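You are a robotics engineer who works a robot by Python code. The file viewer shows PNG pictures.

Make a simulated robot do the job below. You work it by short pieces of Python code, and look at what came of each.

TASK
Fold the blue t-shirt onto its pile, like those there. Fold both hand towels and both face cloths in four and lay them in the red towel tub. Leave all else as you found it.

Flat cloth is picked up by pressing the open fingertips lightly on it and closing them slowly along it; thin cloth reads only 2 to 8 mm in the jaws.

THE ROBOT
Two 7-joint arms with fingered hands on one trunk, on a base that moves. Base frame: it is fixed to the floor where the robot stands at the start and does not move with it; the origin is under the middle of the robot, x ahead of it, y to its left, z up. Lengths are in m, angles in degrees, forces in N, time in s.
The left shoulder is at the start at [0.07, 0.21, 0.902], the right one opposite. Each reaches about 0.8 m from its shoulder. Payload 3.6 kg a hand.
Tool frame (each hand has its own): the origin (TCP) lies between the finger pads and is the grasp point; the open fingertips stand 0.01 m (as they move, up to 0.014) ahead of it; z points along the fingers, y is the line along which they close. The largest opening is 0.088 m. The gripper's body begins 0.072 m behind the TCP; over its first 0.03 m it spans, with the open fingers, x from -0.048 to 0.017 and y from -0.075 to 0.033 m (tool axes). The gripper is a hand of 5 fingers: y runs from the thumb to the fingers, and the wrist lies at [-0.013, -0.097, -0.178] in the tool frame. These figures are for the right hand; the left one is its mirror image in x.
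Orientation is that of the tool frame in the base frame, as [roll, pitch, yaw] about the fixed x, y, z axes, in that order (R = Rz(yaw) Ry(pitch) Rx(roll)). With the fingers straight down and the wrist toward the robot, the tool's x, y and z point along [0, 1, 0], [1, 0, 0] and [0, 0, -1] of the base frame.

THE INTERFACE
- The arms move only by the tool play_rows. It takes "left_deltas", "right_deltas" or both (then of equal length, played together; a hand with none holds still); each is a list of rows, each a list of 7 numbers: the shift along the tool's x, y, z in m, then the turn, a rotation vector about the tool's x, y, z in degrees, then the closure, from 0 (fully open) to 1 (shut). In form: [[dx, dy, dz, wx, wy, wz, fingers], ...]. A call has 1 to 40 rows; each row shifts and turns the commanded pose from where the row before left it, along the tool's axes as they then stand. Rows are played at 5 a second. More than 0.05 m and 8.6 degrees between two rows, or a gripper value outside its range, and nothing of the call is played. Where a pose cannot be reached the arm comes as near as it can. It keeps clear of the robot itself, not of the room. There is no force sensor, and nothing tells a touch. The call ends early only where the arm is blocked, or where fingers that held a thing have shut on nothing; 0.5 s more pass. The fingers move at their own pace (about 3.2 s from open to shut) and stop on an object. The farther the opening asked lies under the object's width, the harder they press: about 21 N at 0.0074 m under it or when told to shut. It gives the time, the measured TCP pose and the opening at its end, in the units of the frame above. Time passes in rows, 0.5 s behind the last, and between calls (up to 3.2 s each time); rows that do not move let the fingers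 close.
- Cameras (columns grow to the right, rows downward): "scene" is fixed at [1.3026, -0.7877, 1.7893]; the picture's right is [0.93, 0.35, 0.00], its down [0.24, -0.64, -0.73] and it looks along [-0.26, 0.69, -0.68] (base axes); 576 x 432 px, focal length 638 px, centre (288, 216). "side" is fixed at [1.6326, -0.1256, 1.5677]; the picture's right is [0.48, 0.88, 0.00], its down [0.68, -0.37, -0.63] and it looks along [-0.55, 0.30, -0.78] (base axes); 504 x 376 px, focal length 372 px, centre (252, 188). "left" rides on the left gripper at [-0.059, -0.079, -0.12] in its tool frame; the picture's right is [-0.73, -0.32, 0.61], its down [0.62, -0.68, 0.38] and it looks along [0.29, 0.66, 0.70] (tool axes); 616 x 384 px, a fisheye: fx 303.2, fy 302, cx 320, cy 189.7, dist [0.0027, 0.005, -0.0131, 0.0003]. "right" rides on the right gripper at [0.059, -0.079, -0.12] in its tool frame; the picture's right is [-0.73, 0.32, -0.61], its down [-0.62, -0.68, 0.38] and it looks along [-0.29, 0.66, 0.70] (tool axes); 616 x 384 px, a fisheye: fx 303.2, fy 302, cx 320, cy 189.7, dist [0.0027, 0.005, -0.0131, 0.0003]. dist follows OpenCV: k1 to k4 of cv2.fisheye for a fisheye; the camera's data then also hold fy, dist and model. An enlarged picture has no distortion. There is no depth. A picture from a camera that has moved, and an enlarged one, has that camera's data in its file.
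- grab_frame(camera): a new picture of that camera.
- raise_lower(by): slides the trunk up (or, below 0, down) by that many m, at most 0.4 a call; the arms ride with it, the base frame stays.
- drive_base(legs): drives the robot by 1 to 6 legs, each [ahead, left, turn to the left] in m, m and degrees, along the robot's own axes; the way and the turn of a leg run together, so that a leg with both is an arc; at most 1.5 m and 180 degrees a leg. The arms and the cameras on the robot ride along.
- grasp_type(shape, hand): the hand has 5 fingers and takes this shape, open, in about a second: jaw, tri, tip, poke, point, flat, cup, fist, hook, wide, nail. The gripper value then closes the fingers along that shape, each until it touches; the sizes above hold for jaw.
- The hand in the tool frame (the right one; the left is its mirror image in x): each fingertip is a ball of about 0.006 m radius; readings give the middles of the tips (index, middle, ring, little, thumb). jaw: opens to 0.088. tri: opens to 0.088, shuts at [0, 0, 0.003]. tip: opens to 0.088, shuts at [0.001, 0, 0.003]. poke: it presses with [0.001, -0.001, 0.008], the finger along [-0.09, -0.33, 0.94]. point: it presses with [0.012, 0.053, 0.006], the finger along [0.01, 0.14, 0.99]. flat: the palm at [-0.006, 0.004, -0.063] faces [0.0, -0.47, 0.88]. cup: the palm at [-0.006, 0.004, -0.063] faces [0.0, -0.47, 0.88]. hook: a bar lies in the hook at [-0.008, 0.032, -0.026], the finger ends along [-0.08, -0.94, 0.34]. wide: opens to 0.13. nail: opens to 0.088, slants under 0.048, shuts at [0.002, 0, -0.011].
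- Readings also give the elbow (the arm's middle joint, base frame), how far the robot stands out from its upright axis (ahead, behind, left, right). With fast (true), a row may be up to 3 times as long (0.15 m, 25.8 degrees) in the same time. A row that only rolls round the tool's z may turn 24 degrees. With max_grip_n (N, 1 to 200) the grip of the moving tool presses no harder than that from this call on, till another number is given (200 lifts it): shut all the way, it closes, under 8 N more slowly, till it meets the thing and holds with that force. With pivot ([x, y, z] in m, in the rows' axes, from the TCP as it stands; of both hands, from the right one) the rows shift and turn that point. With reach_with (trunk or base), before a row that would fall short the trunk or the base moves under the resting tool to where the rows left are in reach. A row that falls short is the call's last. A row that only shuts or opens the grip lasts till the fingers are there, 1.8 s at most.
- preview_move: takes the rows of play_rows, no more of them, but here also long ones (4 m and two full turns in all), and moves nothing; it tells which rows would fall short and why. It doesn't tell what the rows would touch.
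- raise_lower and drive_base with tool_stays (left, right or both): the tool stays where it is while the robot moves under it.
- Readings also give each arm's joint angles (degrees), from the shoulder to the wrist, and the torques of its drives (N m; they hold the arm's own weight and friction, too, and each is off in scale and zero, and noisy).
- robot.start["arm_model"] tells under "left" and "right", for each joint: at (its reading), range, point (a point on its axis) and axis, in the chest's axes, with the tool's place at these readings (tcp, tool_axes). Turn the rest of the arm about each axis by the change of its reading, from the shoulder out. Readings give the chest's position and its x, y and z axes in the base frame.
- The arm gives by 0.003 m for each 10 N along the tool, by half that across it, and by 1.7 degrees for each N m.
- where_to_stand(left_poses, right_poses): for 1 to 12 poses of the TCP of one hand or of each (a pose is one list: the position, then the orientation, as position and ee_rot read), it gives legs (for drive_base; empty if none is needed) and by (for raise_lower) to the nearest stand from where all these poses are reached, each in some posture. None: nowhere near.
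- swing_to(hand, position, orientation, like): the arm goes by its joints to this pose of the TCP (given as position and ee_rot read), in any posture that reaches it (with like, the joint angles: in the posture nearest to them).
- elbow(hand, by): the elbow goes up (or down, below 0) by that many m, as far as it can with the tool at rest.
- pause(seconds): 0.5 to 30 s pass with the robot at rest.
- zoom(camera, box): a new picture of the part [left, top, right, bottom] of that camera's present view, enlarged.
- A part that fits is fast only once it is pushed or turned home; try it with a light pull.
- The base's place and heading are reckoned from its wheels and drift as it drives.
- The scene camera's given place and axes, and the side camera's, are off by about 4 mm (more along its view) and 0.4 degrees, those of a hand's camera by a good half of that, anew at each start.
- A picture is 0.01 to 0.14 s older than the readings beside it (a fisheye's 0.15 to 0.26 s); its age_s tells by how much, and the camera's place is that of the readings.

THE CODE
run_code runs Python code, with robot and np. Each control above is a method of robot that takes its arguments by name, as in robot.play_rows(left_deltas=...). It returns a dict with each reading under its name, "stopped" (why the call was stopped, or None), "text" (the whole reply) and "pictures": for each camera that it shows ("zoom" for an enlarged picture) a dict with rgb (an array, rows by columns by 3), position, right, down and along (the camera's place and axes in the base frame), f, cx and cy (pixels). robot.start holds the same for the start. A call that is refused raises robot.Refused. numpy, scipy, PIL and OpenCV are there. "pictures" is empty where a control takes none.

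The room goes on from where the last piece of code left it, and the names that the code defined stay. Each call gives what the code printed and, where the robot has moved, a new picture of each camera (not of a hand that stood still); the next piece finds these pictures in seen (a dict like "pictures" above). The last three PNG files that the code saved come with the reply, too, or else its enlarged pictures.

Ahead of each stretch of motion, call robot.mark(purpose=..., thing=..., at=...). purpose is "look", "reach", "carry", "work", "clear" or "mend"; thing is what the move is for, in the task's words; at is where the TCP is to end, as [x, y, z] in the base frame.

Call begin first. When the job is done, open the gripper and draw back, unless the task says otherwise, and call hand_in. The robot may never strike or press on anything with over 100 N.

Request:
begin()

```text
The code runs in /workdir/runs/start0.
t: 0.0
left_position: [0.5048, 0.2116, 0.9149]
left_ee_rot: [180.0, 0.1, 90.1]
left_width: 0.0877
left_shape: jaw
left_fingertips: [[-0.0044, 0.0484, 0.0014], [0.0095, 0.0494, 0.0027], [0.0228, 0.0504, -0.0006], [0.0364, 0.0481, -0.0164], [0.0001, -0.0505, 0.0012]]
left_joint angles: [145.2, 51.1, -122.2, 111.1, 94.4, -69.4, 56.1]
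left_joint torques: [8.61, -5.15, 4.74, -3.12, -0.29, 0.29, -0.03]
left_elbow: [0.204, 0.434, 1.067]
right_position: [0.4734, 0.0173, 0.9117]
right_ee_rot: [-179.9, 0.0, 90.0]
right_width: 0.0877
right_shape: jaw
right_fingertips: [[0.0049, 0.0499, 0.0019], [-0.0082, 0.0499, 0.003], [-0.0231, 0.0503, 0.0001], [-0.0356, 0.0478, -0.0161], [0.0, -0.0499, 0.0014]]
right_joint angles: [143.1, 14.7, -114.0, 103.3, -78.5, 67.6, -96.9]
right_joint torques: [16.32, 1.58, 2.81, -3.71, -0.32, 0.1, 0.05]
right_elbow: [0.262, -0.262, 1.138]
trunk travel left (down, up): [-0.438, 0.502]
robot x, y, heading: [0.002, 0.0023, -0.2]
stands out: [0.57, 0.27, 0.51, 0.32]
chest position: [0.0023, 0.0008, 0.9024]
chest axes: [[1.0, 0.0, -0.0025], [0.0, 1.0, -0.0009], [0.0025, 0.0009, 1.0]]
at 0 s; pictures: scene, right, left, side
```

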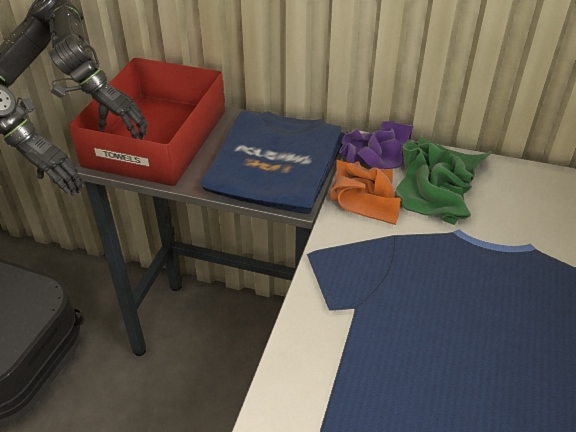

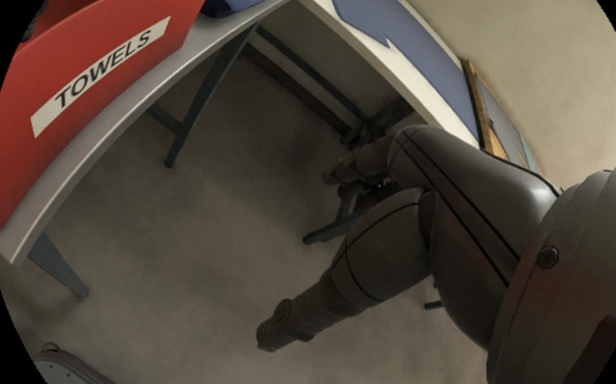

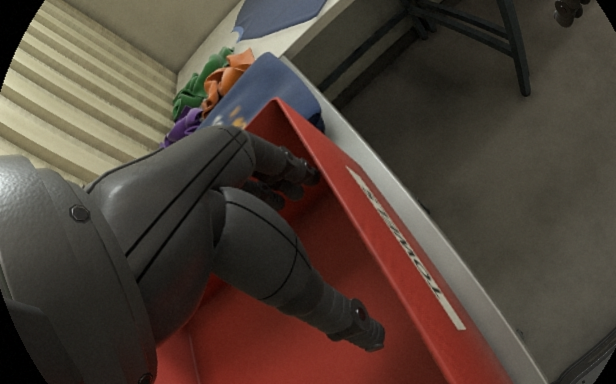

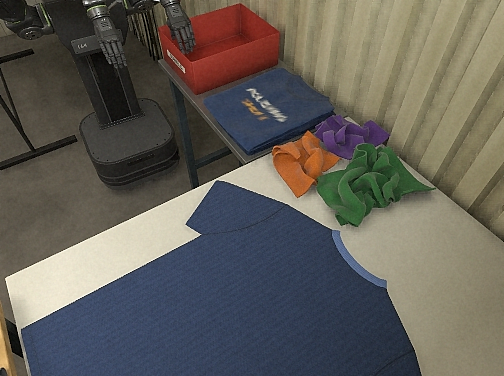

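```python
from PIL import Image
import json
print(robot.start.keys())
for k,v in robot.start.items():
    if k not in('pictures','text'): print(k,v)
for c,p in robot.start['pictures'].items():
    print(c,{k:(v if k!='rgb' else v.shape) for k,v in p.items()})
def sv(r,name,cam='zoom'):
    Image.fromarray(r['pictures'][cam]['rgb']).save(name)
r=robot.zoom(camera='scene',box=[320,100,510,240]); sv(r,'z1.png'); print({k:(v if k!='rgb' else v.shape) for k,v in r['pictures']['zoom'].items()})
r=robot.zoom(camera='side',box=[260,100,450,240]); sv(r,'z2.png')
r=robot.zoom(camera='scene',box=[180,90,360,230]); sv(r,'z3.png')
```

```text
dict_keys(['stopped', 'text', 't', 'left_position', 'left_ee_rot', 'left_width', 'left_shape', 'left_fingertips', 'left_joint angles', 'left_joint torques', 'left_elbow', 'right_position', 'right_ee_rot', 'right_width', 'right_shape', 'right_fingertips', 'right_joint angles', 'right_joint torques', 'right_elbow', 'trunk travel left (down, up)', 'robot x, y, heading', 'stands out', 'chest position', 'chest axes', 'pictures', 'arm_model'])
stopped None
t 0.0
left_position [0.5048, 0.2116, 0.9149]
left_ee_rot [180.0, 0.1, 90.1]
left_width 0.0877
left_shape jaw
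left_fingertips [[-0.0044, 0.0484, 0.0014], [0.0095, 0.0494, 0.0027], [0.0228, 0.0504, -0.0006], [0.0364, 0.0481, -0.0164], [0.0001, -0.0505, 0.0012]]
left_joint angles [145.2, 51.1, -122.2, 111.1, 94.4, -69.4, 56.1]
left_joint torques [8.61, -5.15, 4.74, -3.12, -0.29, 0.29, -0.03]
left_elbow [0.204, 0.434, 1.067]
right_position [0.4734, 0.0173, 0.9117]
right_ee_rot [-179.9, 0.0, 90.0]
right_width 0.0877
right_shape jaw
right_fingertips [[0.0049, 0.0499, 0.0019], [-0.0082, 0.0499, 0.003], [-0.0231, 0.0503, 0.0001], [-0.0356, 0.0478, -0.0161], [0.0, -0.0499, 0.0014]]
right_joint angles [143.1, 14.7, -114.0, 103.3, -78.5, 67.6, -96.9]
right_joint torques [16.32, 1.58, 2.81, -3.71, -0.32, 0.1, 0.05]
right_elbow [0.262, -0.262, 1.138]
trunk travel left (down, up) [-0.438, 0.502]
robot x, y, heading [0.002, 0.0023, -0.2]
stands out [0.57, 0.27, 0.51, 0.32]
chest position [0.0023, 0.0008, 0.9024]
chest axes [[1.0, 0.0, -0.0025], [0.0, 1.0, -0.0009], [0.0025, 0.0009, 1.0]]
arm_model {'left': {'at': [145.17, 51.14, -122.18, 111.14, 94.42, -69.41, 56.08], 'range': [[-66.0, 170.0], [-23.0, 147.0], [-147.0, 147.0], [2.0, 144.0], [-164.0, 164.0], [-81.0, 81.0], [-172.0, 172.0]], 'point': [[0.0678, 0.1415, 0.0004], [0.0678, 0.2094, 0.0005], [0.1006, 0.2811, 0.0481], [0.201, 0.4327, 0.166], [0.2779, 0.3759, 0.1858], [0.4025, 0.2222, 0.1929], [0.4358, 0.2223, 0.1492]], 'axis': [[0.0, -1.0, -0.0009], [-0.8223, -0.0005, 0.569], [-0.357, -0.7782, -0.5167], [0.4599, 0.335, -0.8223], [-0.6295, 0.7761, -0.0359], [-0.6598, -0.5585, -0.5028], [-0.6054, -0.0012, 0.7959]], 'slides': [False, False, False, False, False, False, False], 'tcp': [0.5002, 0.2098, 0.0156], 'tool_axes': [[-0.0011, 1.0, 0.0007], [1.0, 0.0011, 0.0045], [0.0045, 0.0007, -1.0]]}, 'right': {'at': [143.07, 14.7, -114.03, 103.33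, -78.52, 67.62, -96.88], 'range': [[-66.0, 170.0], [-23.0, 147.0], [-147.0, 147.0], [2.0, 144.0], [-164.0, 164.0], [-81.0, 81.0], [-172.0, 172.0]], 'point': [[0.0678, -0.1432, 0.0002], [0.0678, -0.2111, 0.0001], [0.1211, -0.2346, 0.0714], [0.259, -0.2635, 0.236], [0.3082, -0.1792, 0.2357], [0.3714, 0.0027, 0.1893], [0.4046, 0.0028, 0.1455]], 'axis': [[0.0, -1.0, -0.0009], [0.8008, 0.0006, -0.5989], [0.5793, -0.2545, 0.7744], [-0.6695, 0.3932, 0.6301], [0.3187, 0.9184, -0.2344], [-0.7907, 0.1213, -0.6], [0.6046, 0.0014, -0.7965]], 'slides': [False, False, False, False, False, False, False], 'tcp': [0.4689, 0.0156, 0.0118], 'tool_axes': [[0.0003, 1.0, 0.002], [1.0, -0.0003, 0.0035], [0.0035, 0.002, -1.0]]}}
scene {'position': array([ 1.3026, -0.7877,  1.7893]), 'right': array([0.9349, 0.3549, 0.    ]), 'down': array([ 0.2411, -0.6352, -0.7338]), 'along': array([-0.2604,  0.686 , -0.6794]), 'f': 637.9, 'cx': 288.0, 'cy': 216.0, 'age_s': 0.021, 'rgb': (432, 576, 3)}
right {'position': array([0.3935, 0.0769, 1.0317]), 'right': array([ 0.3223, -0.7258,  0.6077]), 'down': array([-0.6809, -0.6238, -0.3837]), 'along': array([ 0.6576, -0.2902, -0.6952]), 'f': 303.2, 'cx': 320.0, 'cy': 189.7, 'fy': 302.0, 'dist': array([ 0.0027,  0.005 , -0.0131,  0.0003]), 'model': 'fisheye', 'age_s': 0.182, 'rgb': (384, 616, 3)}
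left {'position': array([0.4258, 0.1534, 1.0367]), 'right': array([-0.3207, -0.7275, -0.6066]), 'down': array([-0.6814,  0.622 , -0.3857]), 'along': array([ 0.6579,  0.2896, -0.6952]), 'f': 303.2, 'cx': 320.0, 'cy': 189.7, 'fy': 302.0, 'dist': array([ 0.0027,  0.005 , -0.0131,  0.0003]), 'model': 'fisheye', 'age_s': 0.209, 'rgb': (384, 616, 3)}
side {'position': array([ 1.6326, -0.1256,  1.5677]), 'right': array([0.4811, 0.8766, 0.    ]), 'down': array([ 0.6797, -0.3731, -0.6315]), 'along': array([-0.5536,  0.3038, -0.7754]), 'f': 371.9, 'cx': 252.0, 'cy': 188.0, 'age_s': 0.041, 'rgb': (376, 504, 3)}
{'position': array([ 1.3026, -0.7877,  1.7893]), 'right': array([0.9349, 0.3549, 0.    ]), 'down': array([ 0.2411, -0.6352, -0.7338]), 'along': array([-0.2604,  0.686 , -0.6794]), 'f': 1933.7, 'cx': -97.0, 'cy': 355.5, 'age_s': 0.021, 'rgb': (432, 576, 3)}
at 0 s; pictures: z1.png, z2.png, z3.png
```

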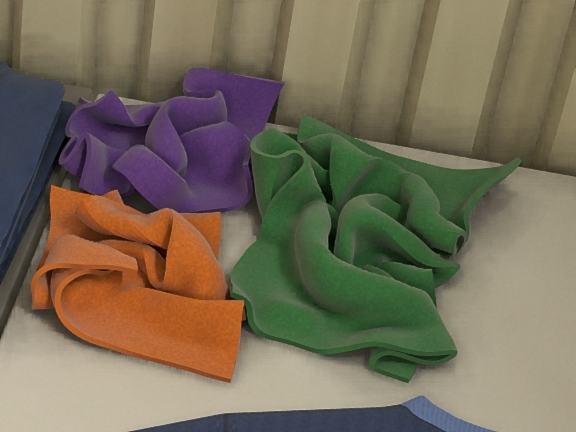

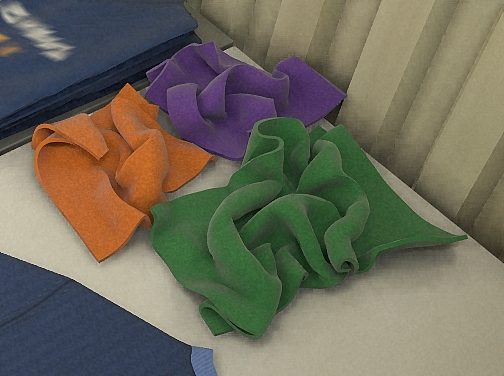

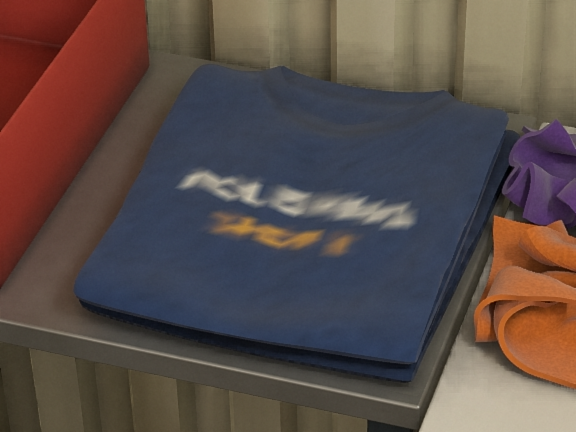

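```python
import cv2
from scipy.spatial.transform import Rotation as Rot
def ray(p,u,v):
    if p.get('model')=='fisheye':
        x=(u-p['cx'])/p['f']; y=(v-p['cy'])/p['fy']; rd=np.hypot(x,y); th=rd; k=p['dist']
        for _ in range(30):
            f=th*(1+k[0]*th**2+k[1]*th**4+k[2]*th**6+k[3]*th**8)-rd
            df=1+3*k[0]*th**2+5*k[1]*th**4+7*k[2]*th**6+9*k[3]*th**8
            th-=f/df
        s=np.sin(th)/max(rd,1e-9)
        d=np.array(p['right'])*x*s+np.array(p['down'])*y*s+np.array(p['along'])*np.cos(th)
    else:
        d=np.array(p['right'])*(u-p['cx'])/p['f']+np.array(p['down'])*(v-p['cy'])/p.get('fy',p['f'])+np.array(p['along'])
    return np.array(p['position'],float),d/np.linalg.norm(d)
def onz(p,u,v,z):
    o,d=ray(p,u,v); return o+d*(z-o[2])/d[2]
def proj(p,X):
    X=np.asarray(X,float); d=X-np.array(p['position'])
    x=d@np.array(p['right']); y=d@np.array(p['down']); z=d@np.array(p['along'])
    if p.get('model')=='fisheye':
        r=np.hypot(x,y); th=np.arctan2(r,z); k=p['dist']
        rd=th*(1+k[0]*th**2+k[1]*th**4+k[2]*th**6+k[3]*th**8)
        s=rd/np.maximum(r,1e-9)
        return np.stack([p['cx']+p['f']*x*s,p['cy']+p['fy']*y*s],-1)
    return np.stack([p['cx']+p['f']*x/z,p['cy']+p.get('fy',p['f'])*y/z],-1)
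def tri(*obs):
    A=np.zeros((3,3));b=np.zeros(3);R=[]
    for p,u,v in obs:
        o,d=ray(p,u,v); M=np.eye(3)-np.outer(d,d); A+=M;b+=M@o;R.append((o,M))
    X=np.linalg.solve(A,b)
    return X,[round(float(np.linalg.norm(M@(X-o))),4) for o,M in R]
np.set_printoptions(precision=4,suppress=True)
S0=robot.start['pictures']
for c in S0: Image.fromarray(S0[c]['rgb']).save(f's0_{c}.png')
print('sleeve corner',tri((S0['scene'],307,254),(S0['side'],217,180)))
print('sleeve corner2',tri((S0['scene'],329,310),(S0['side'],186,224)))
print('collar l',tri((S0['scene'],458,230),(S0['side'],339,231)))
print('collar r',tri((S0['scene'],534,246),(S0['side'],386,281)))
r=robot.zoom(camera='side',box=[0,180,260,376]); sv(r,'z1.png')
r=robot.zoom(camera='right',box=[320,0,616,200]); sv(r,'z2.png')
r=robot.zoom(camera='left',box=[140,0,400,170]); sv(r,'z3.png')
```

```text
sleeve corner (array([1.0077, 0.1094, 0.7986]), [0.0051, 0.0051])
sleeve corner2 (array([ 1.0999, -0.0193,  0.799 ]), [0.0057, 0.0057])
collar l (array([1.2976, 0.3031, 0.7945]), [0.0052, 0.0052])
collar r (array([1.4582, 0.3084, 0.8008]), [0.0019, 0.0019])
at 0 s; pictures: z1.png, z2.png, z3.png
```

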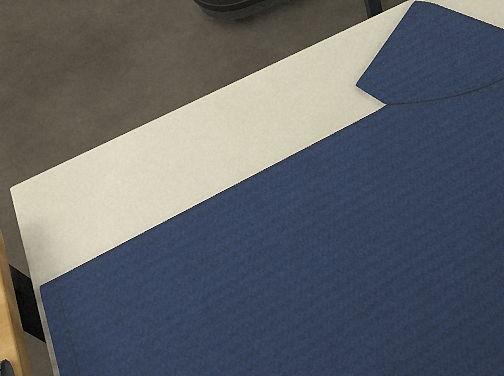

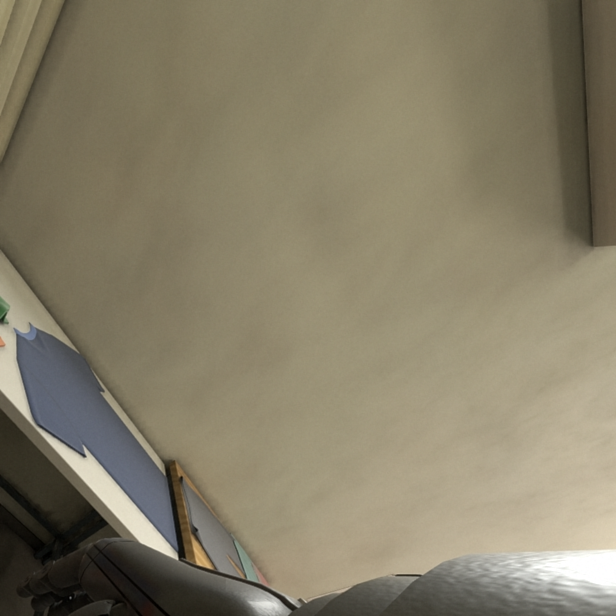

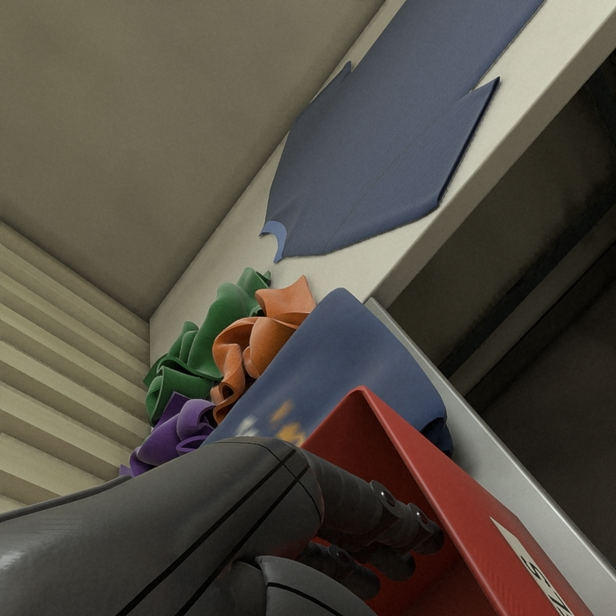

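```python
def ortho(p,x0,x1,y0,y1,z,res=0.002,grid=0.1):
    # picture: up = +x , left = +y
    xs=np.arange(x1,x0,-res); ys=np.arange(y1,y0,-res)
    Y,X=np.meshgrid(ys,xs)
    P=np.stack([X,Y,np.full_like(X,z)],-1)
    uv=proj(p,P).astype(np.float32)
    im=cv2.remap(np.ascontiguousarray(p['rgb']),uv[...,0]-0.5,uv[...,1]-0.5,cv2.INTER_CUBIC,borderValue=(0,0,0))
    d=(P-np.array(p['position']))@np.array(p['along'])
    im[d<0.0]=0
    if grid: im=drawgrid(im,x0,x1,y0,y1,res,grid)
    return im
def drawgrid(im,x0,x1,y0,y1,res,grid):
    ov=im.copy()
    for x in np.arange(np.ceil(x0/grid)*grid,x1,grid):
        r=int(round((x1-x)/res)); cv2.line(ov,(0,r),(im.shape[1],r),(255,255,0),1)
    for y in np.arange(np.ceil(y0/grid)*grid,y1,grid):
        c=int(round((y1-y)/res)); cv2.line(ov,(c,0),(c,im.shape[0]),(255,255,0),1)
    im=cv2.addWeighted(im,0.75,ov,0.25,0)
    for x in np.arange(np.ceil(x0/grid)*grid,x1,grid):
        r=int(round((x1-x)/res)); cv2.putText(im,f'{x:.2f}',(2,r-2),0,0.35,(255,0,0),1)
    for y in np.arange(np.ceil(y0/grid)*grid,y1,grid):
        c=int(round((y1-y)/res)); cv2.putText(im,f'{y:.2f}',(c+2,10),0,0.35,(255,0,0),1)
    return im
Image.fromarray(ortho(S0['scene'],0.2,1.9,-0.9,0.9,0.797)).save('o1.png')
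Image.fromarray(ortho(S0['side'],0.2,1.9,-0.9,0.9,0.797)).save('o2.png')
r=robot.zoom(camera='right',box=[440,50,560,180]); sv(r,'z2.png')
```

```text
at 0 s; pictures: o1.png, o2.png, z2.png
```

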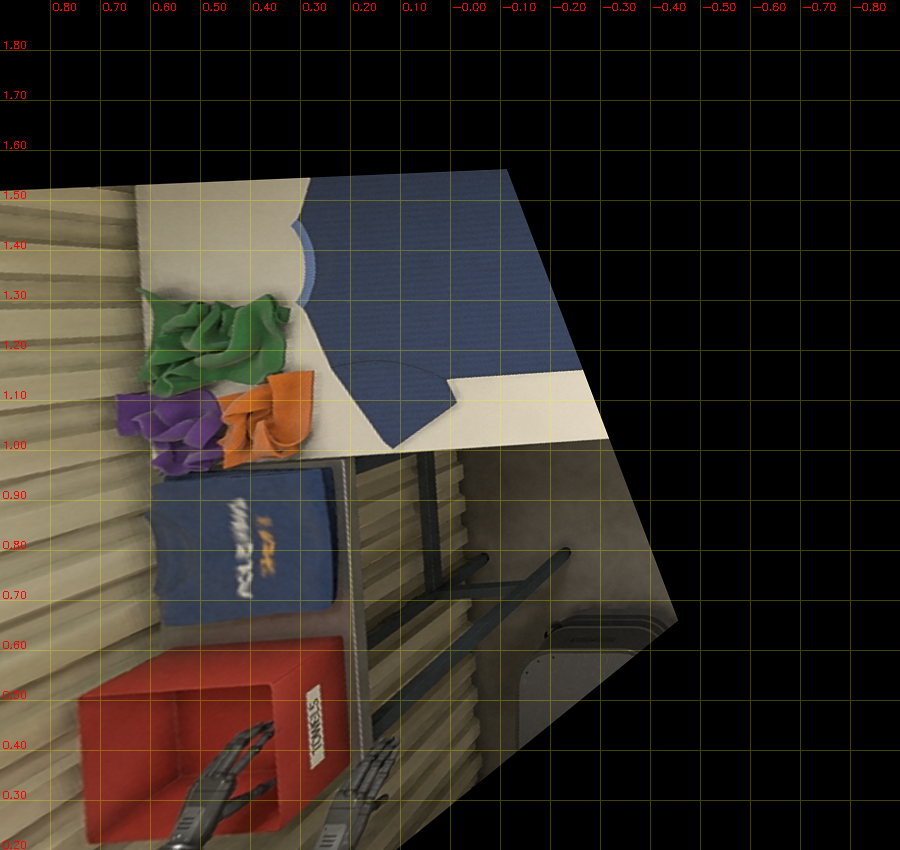

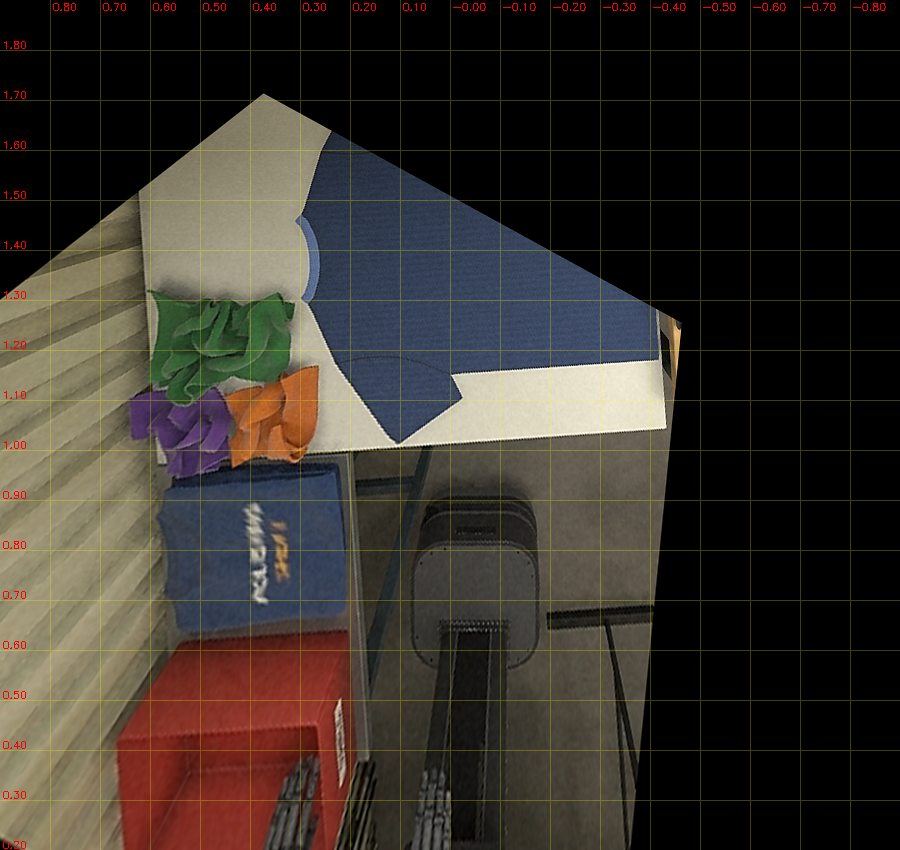

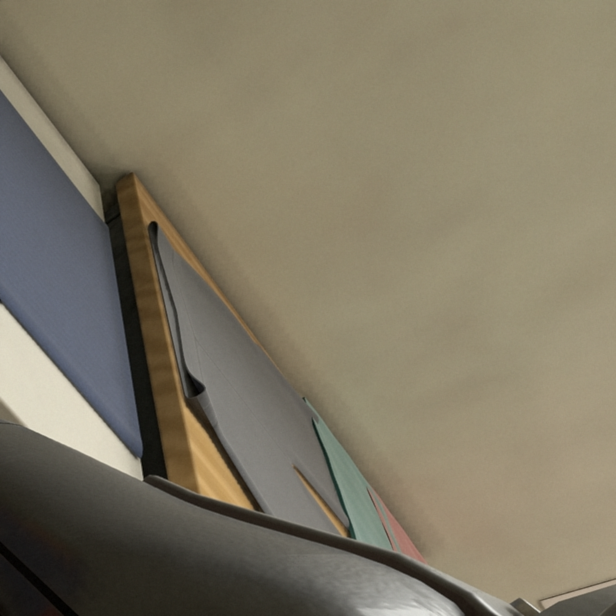

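```python
r=robot.zoom(camera='side',box=[0,0,252,200]); sv(r,'z1.png')
r=robot.zoom(camera='right',box=[220,0,480,330]); sv(r,'z2.png')
r=robot.zoom(camera='left',box=[330,0,616,250]); sv(r,'z3.png')
for uv in [(0,170),(75,139),(0,58),(33,51),(137,189),(104,186),(178,163),(193,190)]:
    print(uv,onz(S0['side'],*uv,0.0))
```

```text
(0, 170) [-0.288  -0.6984  0.    ]
(75, 139) [-0.3426 -0.2711  0.    ]
(0, 58) [-1.5251 -0.5772  0.    ]
(33, 51) [-1.5079 -0.3421  0.    ]
(137, 189) [ 0.2193 -0.0616  0.    ]
(104, 186) [ 0.1122 -0.213   0.    ]
(178, 163) [0.146  0.2048 0.    ]
(193, 190) [0.3719 0.202  0.    ]
at 0 s; pictures: z1.png, z2.png, z3.png
```

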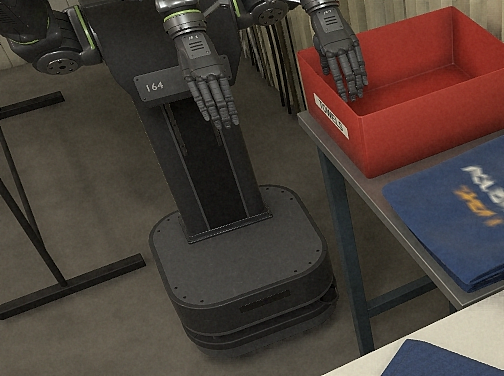

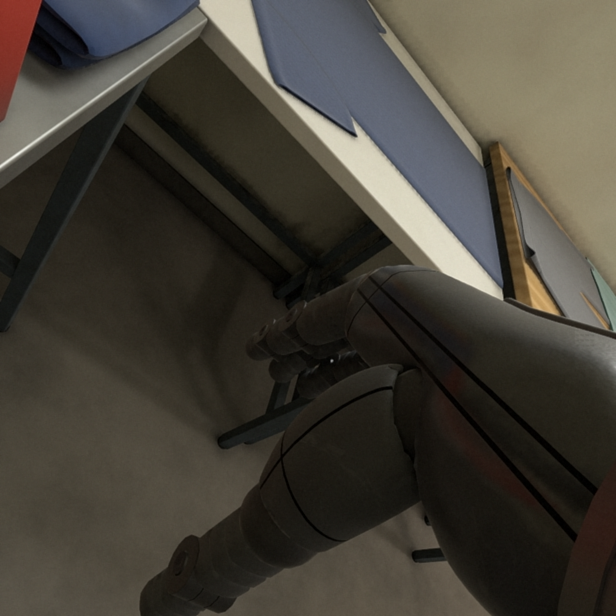

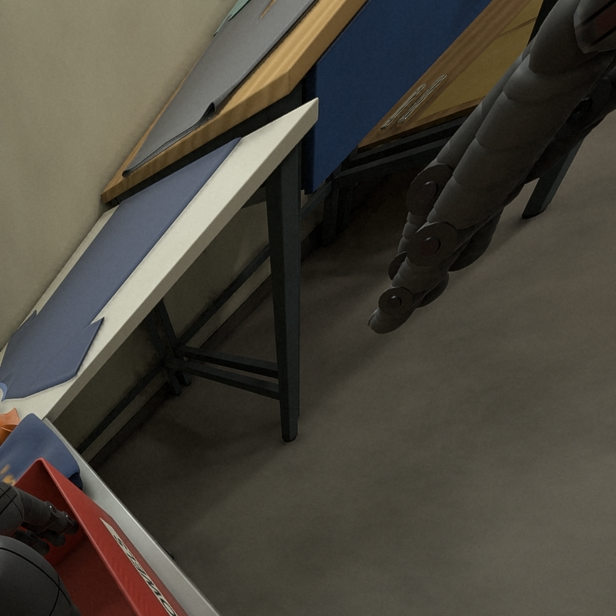

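```python
r=robot.zoom(camera='scene',box=[430,200,560,290]); sv(r,'z1.png')
r=robot.zoom(camera='side',box=[190,50,350,170]); sv(r,'z2.png'); ZS=r['pictures']['zoom']
r=robot.zoom(camera='scene',box=[50,40,250,200]); sv(r,'z3.png'); ZT=r['pictures']['zoom']
```

```text
at 0 s; pictures: z1.png, z2.png, z3.png
```

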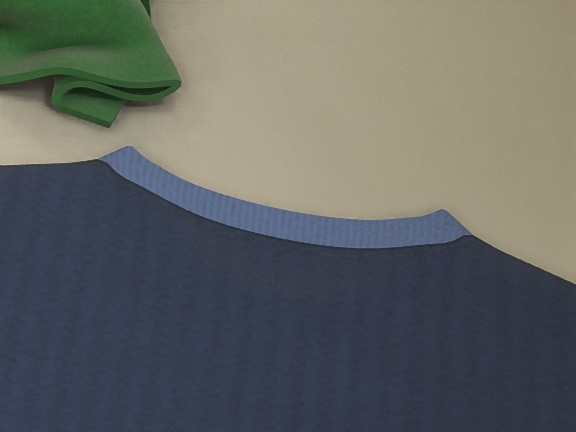

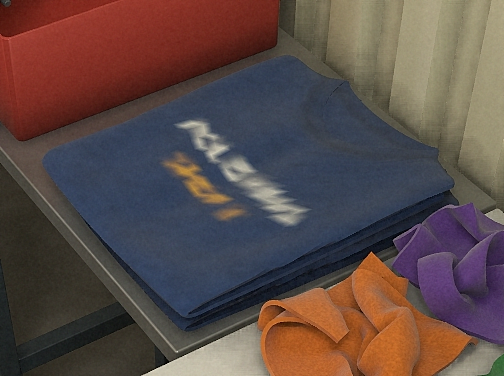

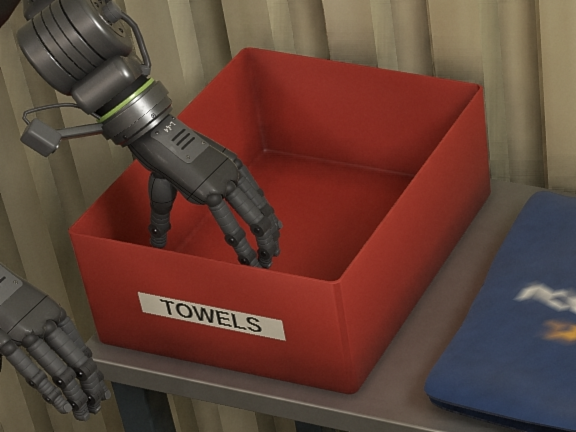

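```python
r=robot.zoom(camera='side',box=[150,0,300,110]); sv(r,'z1.png'); ZS2=r['pictures']['zoom']
r=robot.zoom(camera='scene',box=[180,90,360,230]); ZP=r['pictures']['zoom']
print('pile near-right top',tri((ZP,416,362),(ZS,188,314)))
print('pile near-right bottom',tri((ZP,411,380),(ZS,187,331)))
print('pile near-left top',tri((ZP,76,291),(ZS,44,158)))
print('pile far-left top',tri((ZP,203,66),(ZS,291,56)))
print('pile far-right top',tri((ZP,508,112),(ZS,453,182)))
print('collar l',tri((ZP,281,66),(ZS,345,80)))
print('collar r',tri((ZP,445,91),(ZS,438,149)))
print('grey table corner',tri((ZP,417,411),(ZS,180,352)))
```

```text
pile near-right top (array([0.9748, 0.2283, 0.8244]), [0.0034, 0.0034])
pile near-right bottom (array([0.9719, 0.229 , 0.8025]), [0.0054, 0.0054])
pile near-left top (array([0.7107, 0.2056, 0.829 ]), [0.005, 0.005])
pile far-left top (array([0.675 , 0.5227, 0.8266]), [0.0042, 0.0042])
pile far-right top (array([0.9465, 0.5425, 0.8328]), [0.0039, 0.0039])
collar l (array([0.7346, 0.5563, 0.8199]), [0.0042, 0.0042])
collar r (array([0.8797, 0.5766, 0.816 ]), [0.004, 0.004])
grey table corner (array([0.9809, 0.2164, 0.7871]), [0.0039, 0.0039])
at 0 s; pictures: z1.png
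```

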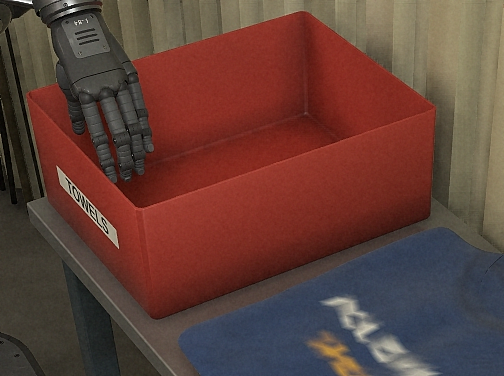

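```python
print('rim near-right',tri((ZT,337,282),(ZS2,139,208)))
print('rim near-left',tri((ZT,70,232),(ZS2,28,92)))
print('rim far-left',tri((ZT,245,48),(ZS2,302,11)))
print('rim far-right',tri((ZT,482,85),(ZS2,435,105)))
print('bottom near-right',tri((ZT,354,393),(ZS2,157,319)))
print('inner far-left',tri((ZT,265,150),(ZS2,307,113)))
print('grey corner left',tri((ZT,84,354),(ZS2,27,203)))
for z in (0.79,0.797):
  print(z,[onz(S0['side'],*uv,z) for uv in [(5,278),(20,329),(217,180),(186,224),(200,234),(339,231),(386,281),(415,349)]])
```

```text
rim near-right (array([0.6351, 0.2082, 0.9231]), [0.0043, 0.0043])
rim near-left (array([0.3816, 0.1913, 0.9224]), [0.0041, 0.0041])
rim far-left (array([0.3587, 0.5227, 0.9239]), [0.0048, 0.0048])
rim far-right (array([0.612 , 0.5422, 0.9251]), [0.0033, 0.0033])
bottom near-right (array([0.6326, 0.2117, 0.797 ]), [0.0052, 0.0052])
inner far-left (array([0.3582, 0.5262, 0.8027]), [0.0048, 0.0048])
grey corner left (array([0.3824, 0.1658, 0.8042]), [0.0054, 0.0054])
0.79 [array([ 1.0389, -0.4345,  0.79  ]), array([ 1.1758, -0.4203,  0.79  ]), array([1.0063, 0.1085, 0.79  ]), array([ 1.0997, -0.0214,  0.79  ]), array([ 1.1435, -0.0025,  0.79  ]), array([1.3003, 0.3013, 0.79  ]), array([1.4574, 0.313 , 0.79  ]), array([1.5966, 0.2648, 0.79  ])]
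0.797 [array([ 1.0442, -0.4317,  0.797 ]), array([ 1.18  , -0.4176,  0.797 ]), array([1.0119, 0.1064, 0.797 ]), array([ 1.1045, -0.0223,  0.797 ]), array([ 1.1479, -0.0036,  0.797 ]), array([1.3033, 0.2975, 0.797 ]), array([1.459, 0.309, 0.797]), array([1.597 , 0.2613, 0.797 ])]
at 0 s; pictures: none, as the robot has not moved
```

```python
r=robot.zoom(camera='side',box=[0,0,252,200]); ZB=r['pictures']['zoom']
def ony(p,u,v,y):
    o,d=ray(p,u,v); return o+d*(y-o[1])/d[1]
print('col front bottom',ony(ZB,229,229,0.002))
print('base top front',ony(ZB,257,292,0.002))
print('plate',ony(ZB,170,82,0.002), ony(ZB,174,93,0.002))
for z in (0.25,0.3,0.35):
    print(z,[onz(ZB,*uv,z) for uv in [(187,243),(272,216),(257,292),(155,255),(318,222)]])
AM=robot.start['arm_model']
def fk(h,q,full=False):
    m=AM[h]; R=np.eye(3); t=np.zeros(3); pts=[];axs=[]
    for i in range(7):
        a=np.array(m['axis'][i]); a=a/np.linalg.norm(a); p=np.array(m['point'][i])
        pts.append(R@p+t); axs.append(R@a)
        Ri=Rot.from_rotvec(a*np.radians(q[i]-m['at'][i])).as_matrix()
        t=R@(p-Ri@p)+t; R=R@Ri
    P=R@np.array(m['tcp'])+t; T=R@np.array(m['tool_axes']).T
    return (P,T,np.array(pts),np.array(axs)) if full else (P,T)
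for h in AM:
    P,T,pts,ax=fk(h,AM[h]['at'],True); print(h,P,np.linalg.norm(pts[3]-pts[1]),np.linalg.norm(pts[5]-pts[3]),np.linalg.norm(P-pts[5]))
def RD(yaw=0,pitch=0,roll=0):
    # fingers down, tool y along heading 'yaw'; pitch>0 tips the fingers forward (toward tool y); roll about tool y
    R0=np.array([[0,1,0],[1,0,0],[0,0,-1.]]).T
    return Rot.from_euler('z',yaw,degrees=True).as_matrix()@R0@Rot.from_euler('x',-pitch,degrees=True).as_matrix()@Rot.from_euler('y',roll,degrees=True).as_matrix()
def eul(R): return Rot.from_matrix(R).as_euler('xyz',degrees=True)
def mat(e): return Rot.from_euler('xyz',e,degrees=True).as_matrix()
print(RD(0,30)[:,2],eul(RD()))
def pose(p,R): return [float(x) for x in list(p)+list(eul(R))]
print(robot.where_to_stand(left_poses=[pose([1.74,0.12,0.8],RD())],right_poses=[pose([1.66,-0.36,0.8],RD())])['text'])
print(robot.where_to_stand(left_poses=[pose([1.55,0.12,0.8],RD())],right_poses=[pose([1.47,-0.36,0.8],RD())])['text'])
```

```text
col front bottom [-0.0674  0.002   0.2305]
base top front [0.1302 0.002  0.1491]
plate [-0.3009  0.002   0.5689] [-0.2999  0.002   0.5371]
0.25 [array([-0.0411, -0.1195,  0.25  ]), array([-0.0386,  0.1255,  0.25  ]), array([ 0.2371, -0.0071,  0.25  ]), array([-0.0346, -0.2089,  0.25  ]), array([0.0504, 0.2327, 0.25  ])]
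0.3 [array([ 0.0224, -0.1197,  0.3   ]), array([0.0248, 0.116 , 0.3   ]), array([ 0.29  , -0.0116,  0.3   ]), array([ 0.0287, -0.2057,  0.3   ]), array([0.1105, 0.2191, 0.3   ])]
0.35 [array([ 0.0859, -0.1199,  0.35  ]), array([0.0882, 0.1065, 0.35  ]), array([ 0.343 , -0.0161,  0.35  ]), array([ 0.0919, -0.2025,  0.35  ]), array([0.1705, 0.2055, 0.35  ])]
left [0.5002 0.2098 0.0156] 0.30821320542767144 0.2926364809793885 0.20281602500788734
right [0.4689 0.0156 0.0118] 0.30814284025432104 0.29270649121603026 0.2029258731655478
[ 0.5    0.    -0.866] [180.   0.  90.]
legs: None
by: None
legs: [[0.9, -0.075, 0.0]]
by: 0.1
at 0 s; pictures: scene, side, 017_zoom.png
```

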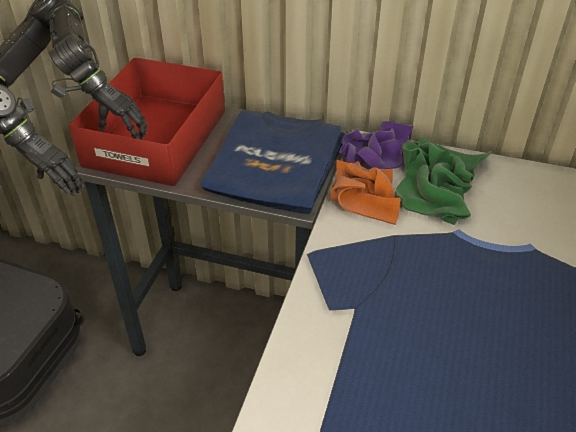

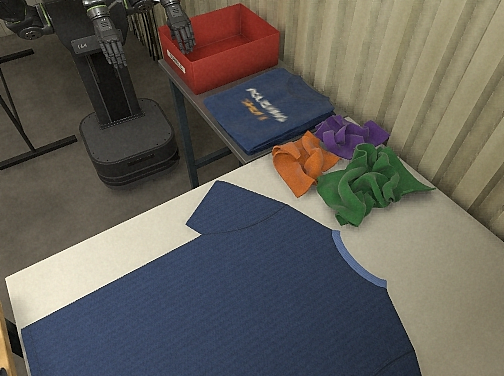

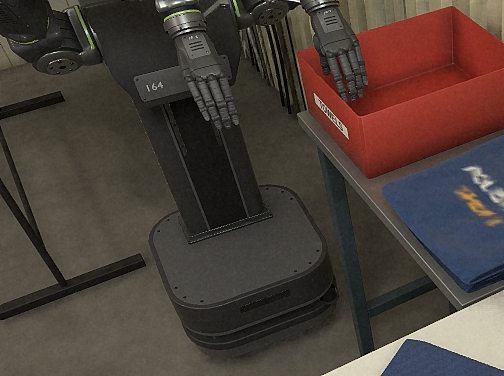

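```python
from scipy.optimize import least_squares
print([ony(ZB,*uv,y) for y in (-0.08,-0.1,-0.12) for uv in [(135,77),(143,102)]])
def Rz(a): return Rot.from_euler('z',a,degrees=True).as_matrix()
def ik(h,P,R,base,cz,q0=None,tries=4):
    # base=(x,y,heading)
    Rb=Rz(base[2]); Pc=Rb.T@(np.array(P)-np.array([base[0],base[1],cz])); Rc=Rb.T@R
    rg=np.array(AM[h]['range']); best=None; rng=np.random.default_rng(0)
    mid=rg.mean(1); hw=(rg[:,1]-rg[:,0])/2
    for k in range(tries):
        s=np.array(q0 if (q0 is not None) else AM[h]['at'],float) if k==0 else np.array([90,40,-60,90,0,0,0.])+rng.normal(size=7)*np.array([40,20,40,20,80,30,80])
        s=np.clip(s,rg[:,0]+2,rg[:,1]-2)
        def f(q):
            p,T=fk(h,q); return np.r_[(p-Pc)*100,Rot.from_matrix(T@Rc.T).as_rotvec()*20,0.1*((q-mid)/hw)**3]
        o=least_squares(f,s,bounds=(rg[:,0]+1,rg[:,1]-1),max_nfev=60)
        e=np.linalg.norm(o.fun[:6])
        if best is None or e<best[0]: best=(e,o.x)
        if e<0.05: break
    q=best[1]; mg=np.minimum(q-rg[:,0],rg[:,1]-q)
    return round(best[0],2),np.round(q),round(mg.min())
SH_O=np.array([1.379,0.305]); SH_A=4.2
def sh(u,v,z=0.805,O=None,A=None):
    O=SH_O if O is None else O; A=SH_A if A is None else A
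    return np.r_[O+(Rz(A)@np.array([u,v,0]))[:2],z]
for bx,cz in [(0.62,1.1),(0.66,1.15),(0.7,1.15)]:
    print('base',bx,cz)
    for nm,h,P in [('L0','left',sh(-0.36,-0.17)),('L1','left',sh(-0.49,-0.19,0.83)),('Ltop','left',sh(-0.265,-0.19,1.03)),('L2','left',sh(-0.03,-0.19,0.82)),('R0','right',sh(-0.24,-0.69)),('R1','right',sh(-0.37,-0.71,0.83)),('R2','right',sh(-0.16,-0.71,0.82))]:
        print(nm,P,ik(h,P,RD(4),(bx,-0.11,4),cz))
```

```text
[array([-0.1815, -0.08  ,  0.664 ]), array([-0.3816, -0.08  ,  0.4908]), array([ 0.6142, -0.1   ,  1.0604]), array([ 0.5018, -0.1   ,  0.9631]), array([ 1.4098, -0.12  ,  1.4567]), array([ 1.3852, -0.12  ,  1.4355])]
base 0.62 1.1
L0 [1.0324 0.1091 0.805 ] (np.float64(0.0), array([  80.,   62., -106.,  134.,   31.,  -70.,   87.]), 10)
L1 [0.9042 0.0796 0.83  ] (np.float64(6.93), array([ 117.,   36., -146.,  143.,   44.,  -61.,  118.]), 1)
Ltop [1.1286 0.0961 1.03  ] (np.float64(0.0), array([ 128.,   48., -116.,  114.,   80.,  -67.,   68.]), 14)
L2 [1.363  0.1133 0.82  ] (np.float64(0.05), array([ 78.,   3., -68.,  12.,  60., -46.,  12.]), 10)
R0 [ 1.1902 -0.4007  0.805 ] (np.float64(0.0), array([  76.,   67.,  -93.,  102., -128.,   47., -130.]), 34)
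R1 [ 1.062  -0.4302  0.83  ] (np.float64(0.0), array([   9.,   93.,  -30.,  129., -134.,   47., -123.]), 15)
R2 [ 1.2714 -0.4148  0.82  ] (np.float64(0.0), array([  83.,   56.,  -99.,   79., -112.,   42., -145.]), 27)
base 0.66 1.15
L0 [1.0324 0.1091 0.805 ] (np.float64(0.0), array([ 57.,  64., -94., 136.,  17., -72.,  87.]), 8)
L1 [0.9042 0.0796 0.83  ] (np.float64(7.21), array([  92.,   35., -146.,  143.,   19.,  -80.,  130.]), 1)
Ltop [1.1286 0.0961 1.03  ] (np.float64(0.0), array([ 124.,   53., -117.,  126.,   70.,  -68.,   78.]), 13)
L2 [1.363  0.1133 0.82  ] (np.float64(0.0), array([ 76.,  20., -95.,  46.,  64., -43.,  40.]), 38)
R0 [ 1.1902 -0.4007  0.805 ] (np.float64(0.0), array([  60.,   70.,  -85.,  107., -139.,   45., -123.]), 25)
R1 [ 1.062  -0.4302  0.83  ] (np.float64(0.0), array([  30.,   94.,  -65.,  132., -152.,   42., -110.]), 12)
R2 [ 1.2714 -0.4148  0.82  ] (np.float64(0.0), array([  75.,   60.,  -97.,   87., -123.,   39., -135.]), 37)
base 0.7 1.15
L0 [1.0324 0.1091 0.805 ] (np.float64(0.0), array([  58.,   67., -102.,  143.,   11.,  -74.,   92.]), 1)
L1 [0.9042 0.0796 0.83  ] (np.float64(8.63), array([-26.,  47., -56., 143., -47., -80.,  73.]), 1)
Ltop [1.1286 0.0961 1.03  ] (np.float64(0.0), array([ 128.,   57., -119.,  135.,   69.,  -70.,   82.]), 9)
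L2 [1.363  0.1133 0.82  ] (np.float64(0.01), array([ 77.,  29., -98.,  65.,  55., -46.,  53.]), 35)
R0 [ 1.1902 -0.4007  0.805 ] (np.float64(0.0), array([  50.,   75.,  -77.,  115., -144.,   47., -119.]), 20)
R1 [ 1.062  -0.4302  0.83  ] (np.float64(0.0), array([  64.,   99., -102.,  138., -157.,   42., -109.]), 6)
R2 [ 1.2714 -0.4148  0.82  ] (np.float64(0.0), array([  70.,   67.,  -92.,   98., -130.,   42., -130.]), 34)
at 0 s; pictures: none, as the robot has not moved
```

```python
LAST=dict(robot.start)
def upd(r):
    for k,v in r.items():
        if k not in('pictures','text'): LAST[k]=v
    return r
def show(r=None):
    r=r or LAST
    for h in('left','right'):
        print(h,LAST[h+'_position'],LAST[h+'_ee_rot'],'w',LAST[h+'_width'],'q',LAST[h+'_joint angles'],'elb',LAST[h+'_elbow'])
    print('base',LAST['robot x, y, heading'],'chest',LAST['chest position'],'t',LAST['t'],'stopped',r.get('stopped'))
robot.mark(purpose='reach',thing='blue t-shirt',at=[1.11,0.14,1.16])
r=upd(robot.raise_lower(by=0.25)); print(r['text'])
r=upd(robot.drive_base(legs=[[0.14,-0.125,0],[0.48,0,4]])); show(r)
```

```text
t: 3.0
left_position: [0.5052, 0.2116, 1.1012]
left_ee_rot: [-179.9, 0.1, 90.1]
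left_width: 0.0877
left_shape: jaw
left_fingertips: [[-0.0044, 0.0484, 0.0014], [0.0095, 0.0494, 0.0027], [0.0228, 0.0504, -0.0006], [0.0364, 0.0481, -0.0164], [0.0001, -0.0505, 0.0012]]
left_joint angles: [145.3, 51.1, -121.6, 110.4, 95.1, -70.1, 55.3]
left_joint torques: [9.54, -4.43, 4.91, -3.02, -0.29, 0.26, -0.01]
left_elbow: [0.203, 0.434, 1.249]
right_position: [0.4735, 0.0168, 1.0989]
right_ee_rot: [-179.8, 0.0, 90.0]
right_width: 0.0877
right_shape: jaw
right_fingertips: [[0.0049, 0.0499, 0.0019], [-0.0082, 0.0499, 0.003], [-0.0231, 0.0503, 0.0001], [-0.0356, 0.0478, -0.0161], [0.0, -0.0499, 0.0014]]
right_joint angles: [143.3, 14.8, -113.4, 102.5, -77.8, 68.5, -97.8]
right_joint torques: [16.75, 1.98, 3.02, -3.71, -0.31, 0.12, 0.05]
right_elbow: [0.261, -0.263, 1.32]
trunk travel left (down, up): [-0.619, 0.321]
robot x, y, heading: [0.002, 0.0022, -0.2]
stands out: [0.57, 0.27, 0.51, 0.32]
chest position: [0.0029, -0.0, 1.0831]
chest axes: [[1.0, 0.0, -0.0027], [0.0, 1.0, 0.0], [0.0027, 0.0, 1.0]]
stopped: the arm was blocked; the commanded pose is now the measured one
left [1.1128, 0.1332, 1.1011] [-179.9, 0.1, 93.5] w 0.0877 q [145.3, 51.0, -121.6, 110.3, 95.2, -70.1, 55.3] elb [0.798, 0.335, 1.249]
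right [1.0927, -0.063, 1.0988] [-179.8, 0.0, 93.4] w 0.0877 q [143.2, 14.8, -113.4, 102.5, -77.8, 68.5, -97.8] elb [0.897, -0.356, 1.32]
base [0.619, -0.1103, 3.4] chest [0.6238, -0.1079, 1.0831] t 7.8 stopped None
at 8 s; pictures: scene, right, left, side
```

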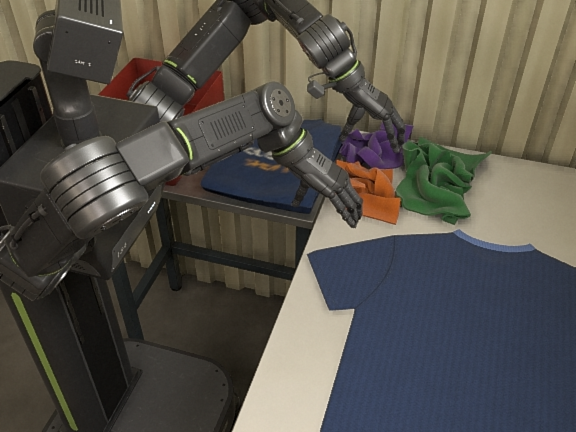

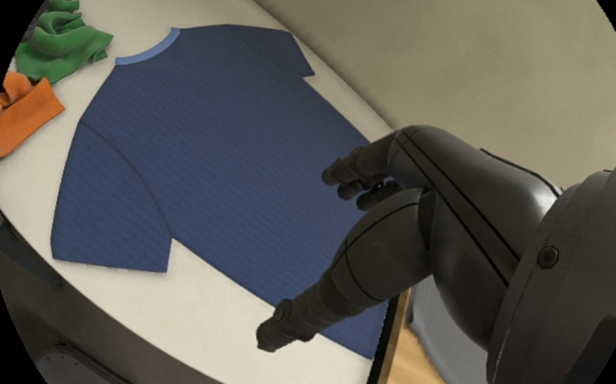

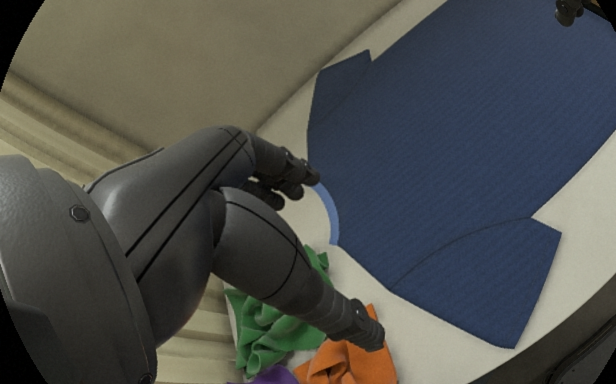

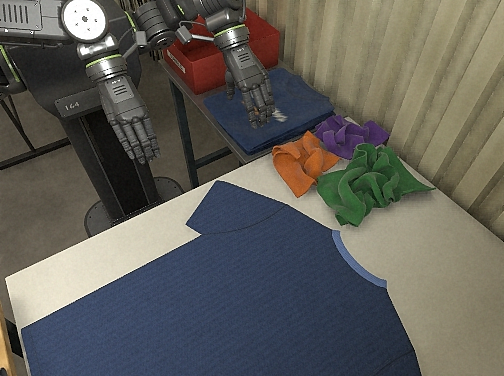

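```python
P1={k:v for k,v in seen.items()}
a=ortho(seen['left'],0.85,1.95,-0.6,0.7,0.797,res=0.0015); b=ortho(seen['right'],0.85,1.95,-0.9,0.5,0.797,res=0.0015)
Image.fromarray(a).save('o1.png');Image.fromarray(b).save('o2.png')
A=S0['side']['rgb'][0:130,140:300]; B=seen['side']['rgb'][0:130,140:300]
Image.fromarray(np.hstack([A,B])).resize((1280,520),Image.BICUBIC).save('o3.png')
```

```text
at 8 s; pictures: o1.png, o2.png, o3.png
```

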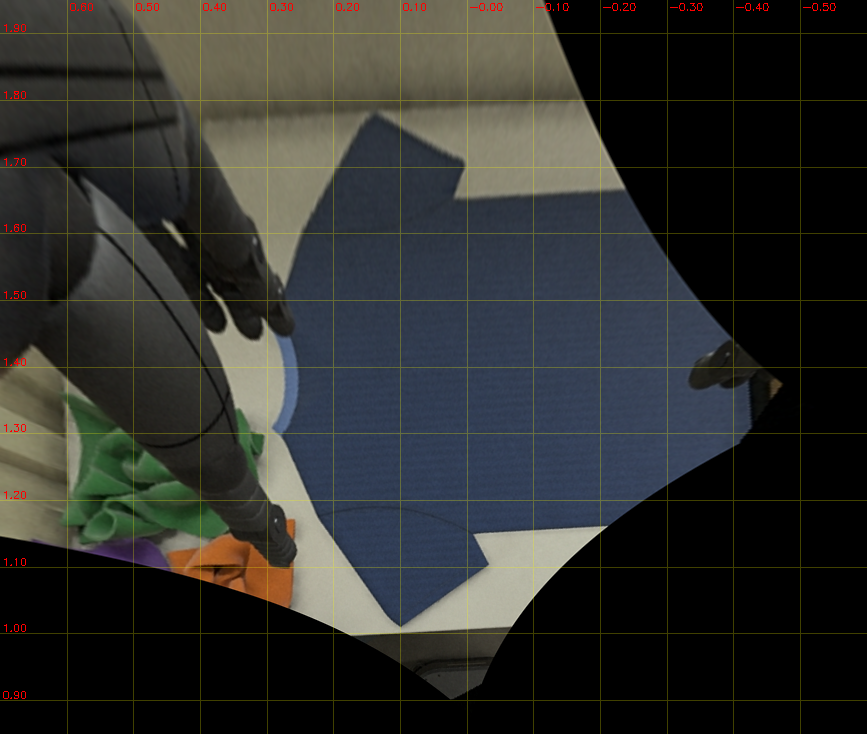

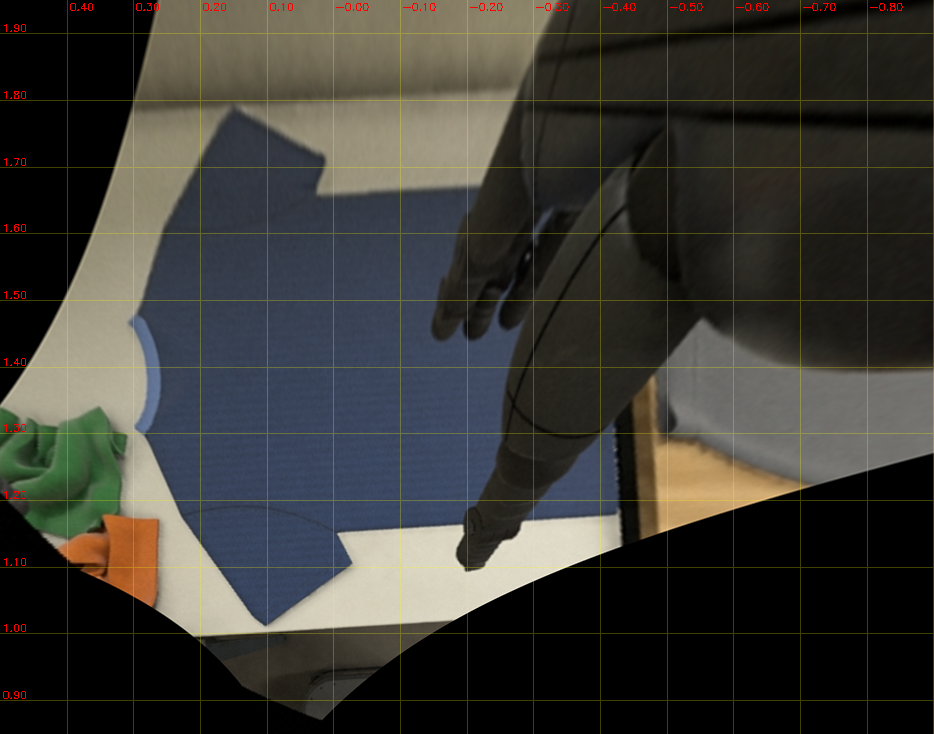

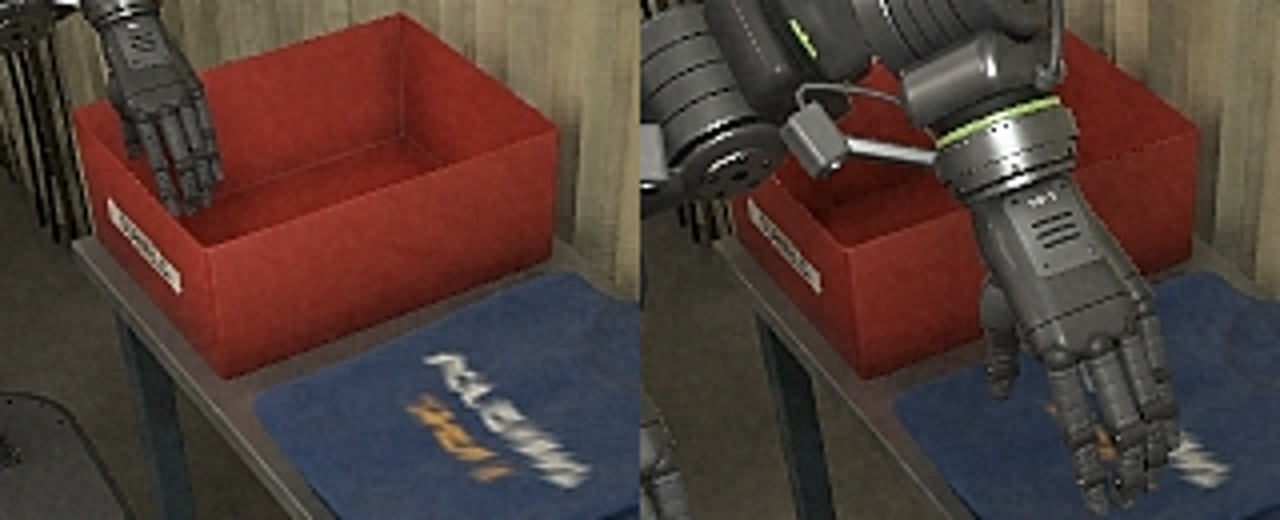

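```python
r=robot.zoom(camera='right',box=[340,270,480,384]); sv(r,'z1.png'); ZA=r['pictures']['zoom']
r=robot.zoom(camera='side',box=[0,260,100,376]); sv(r,'z2.png'); ZB=r['pictures']['zoom']
Image.fromarray(S0['left']['rgb'][0:130,330:560]).resize((920,520),Image.BICUBIC).save('z3.png')
```

```text
at 8 s; pictures: z1.png, z2.png, z3.png
```

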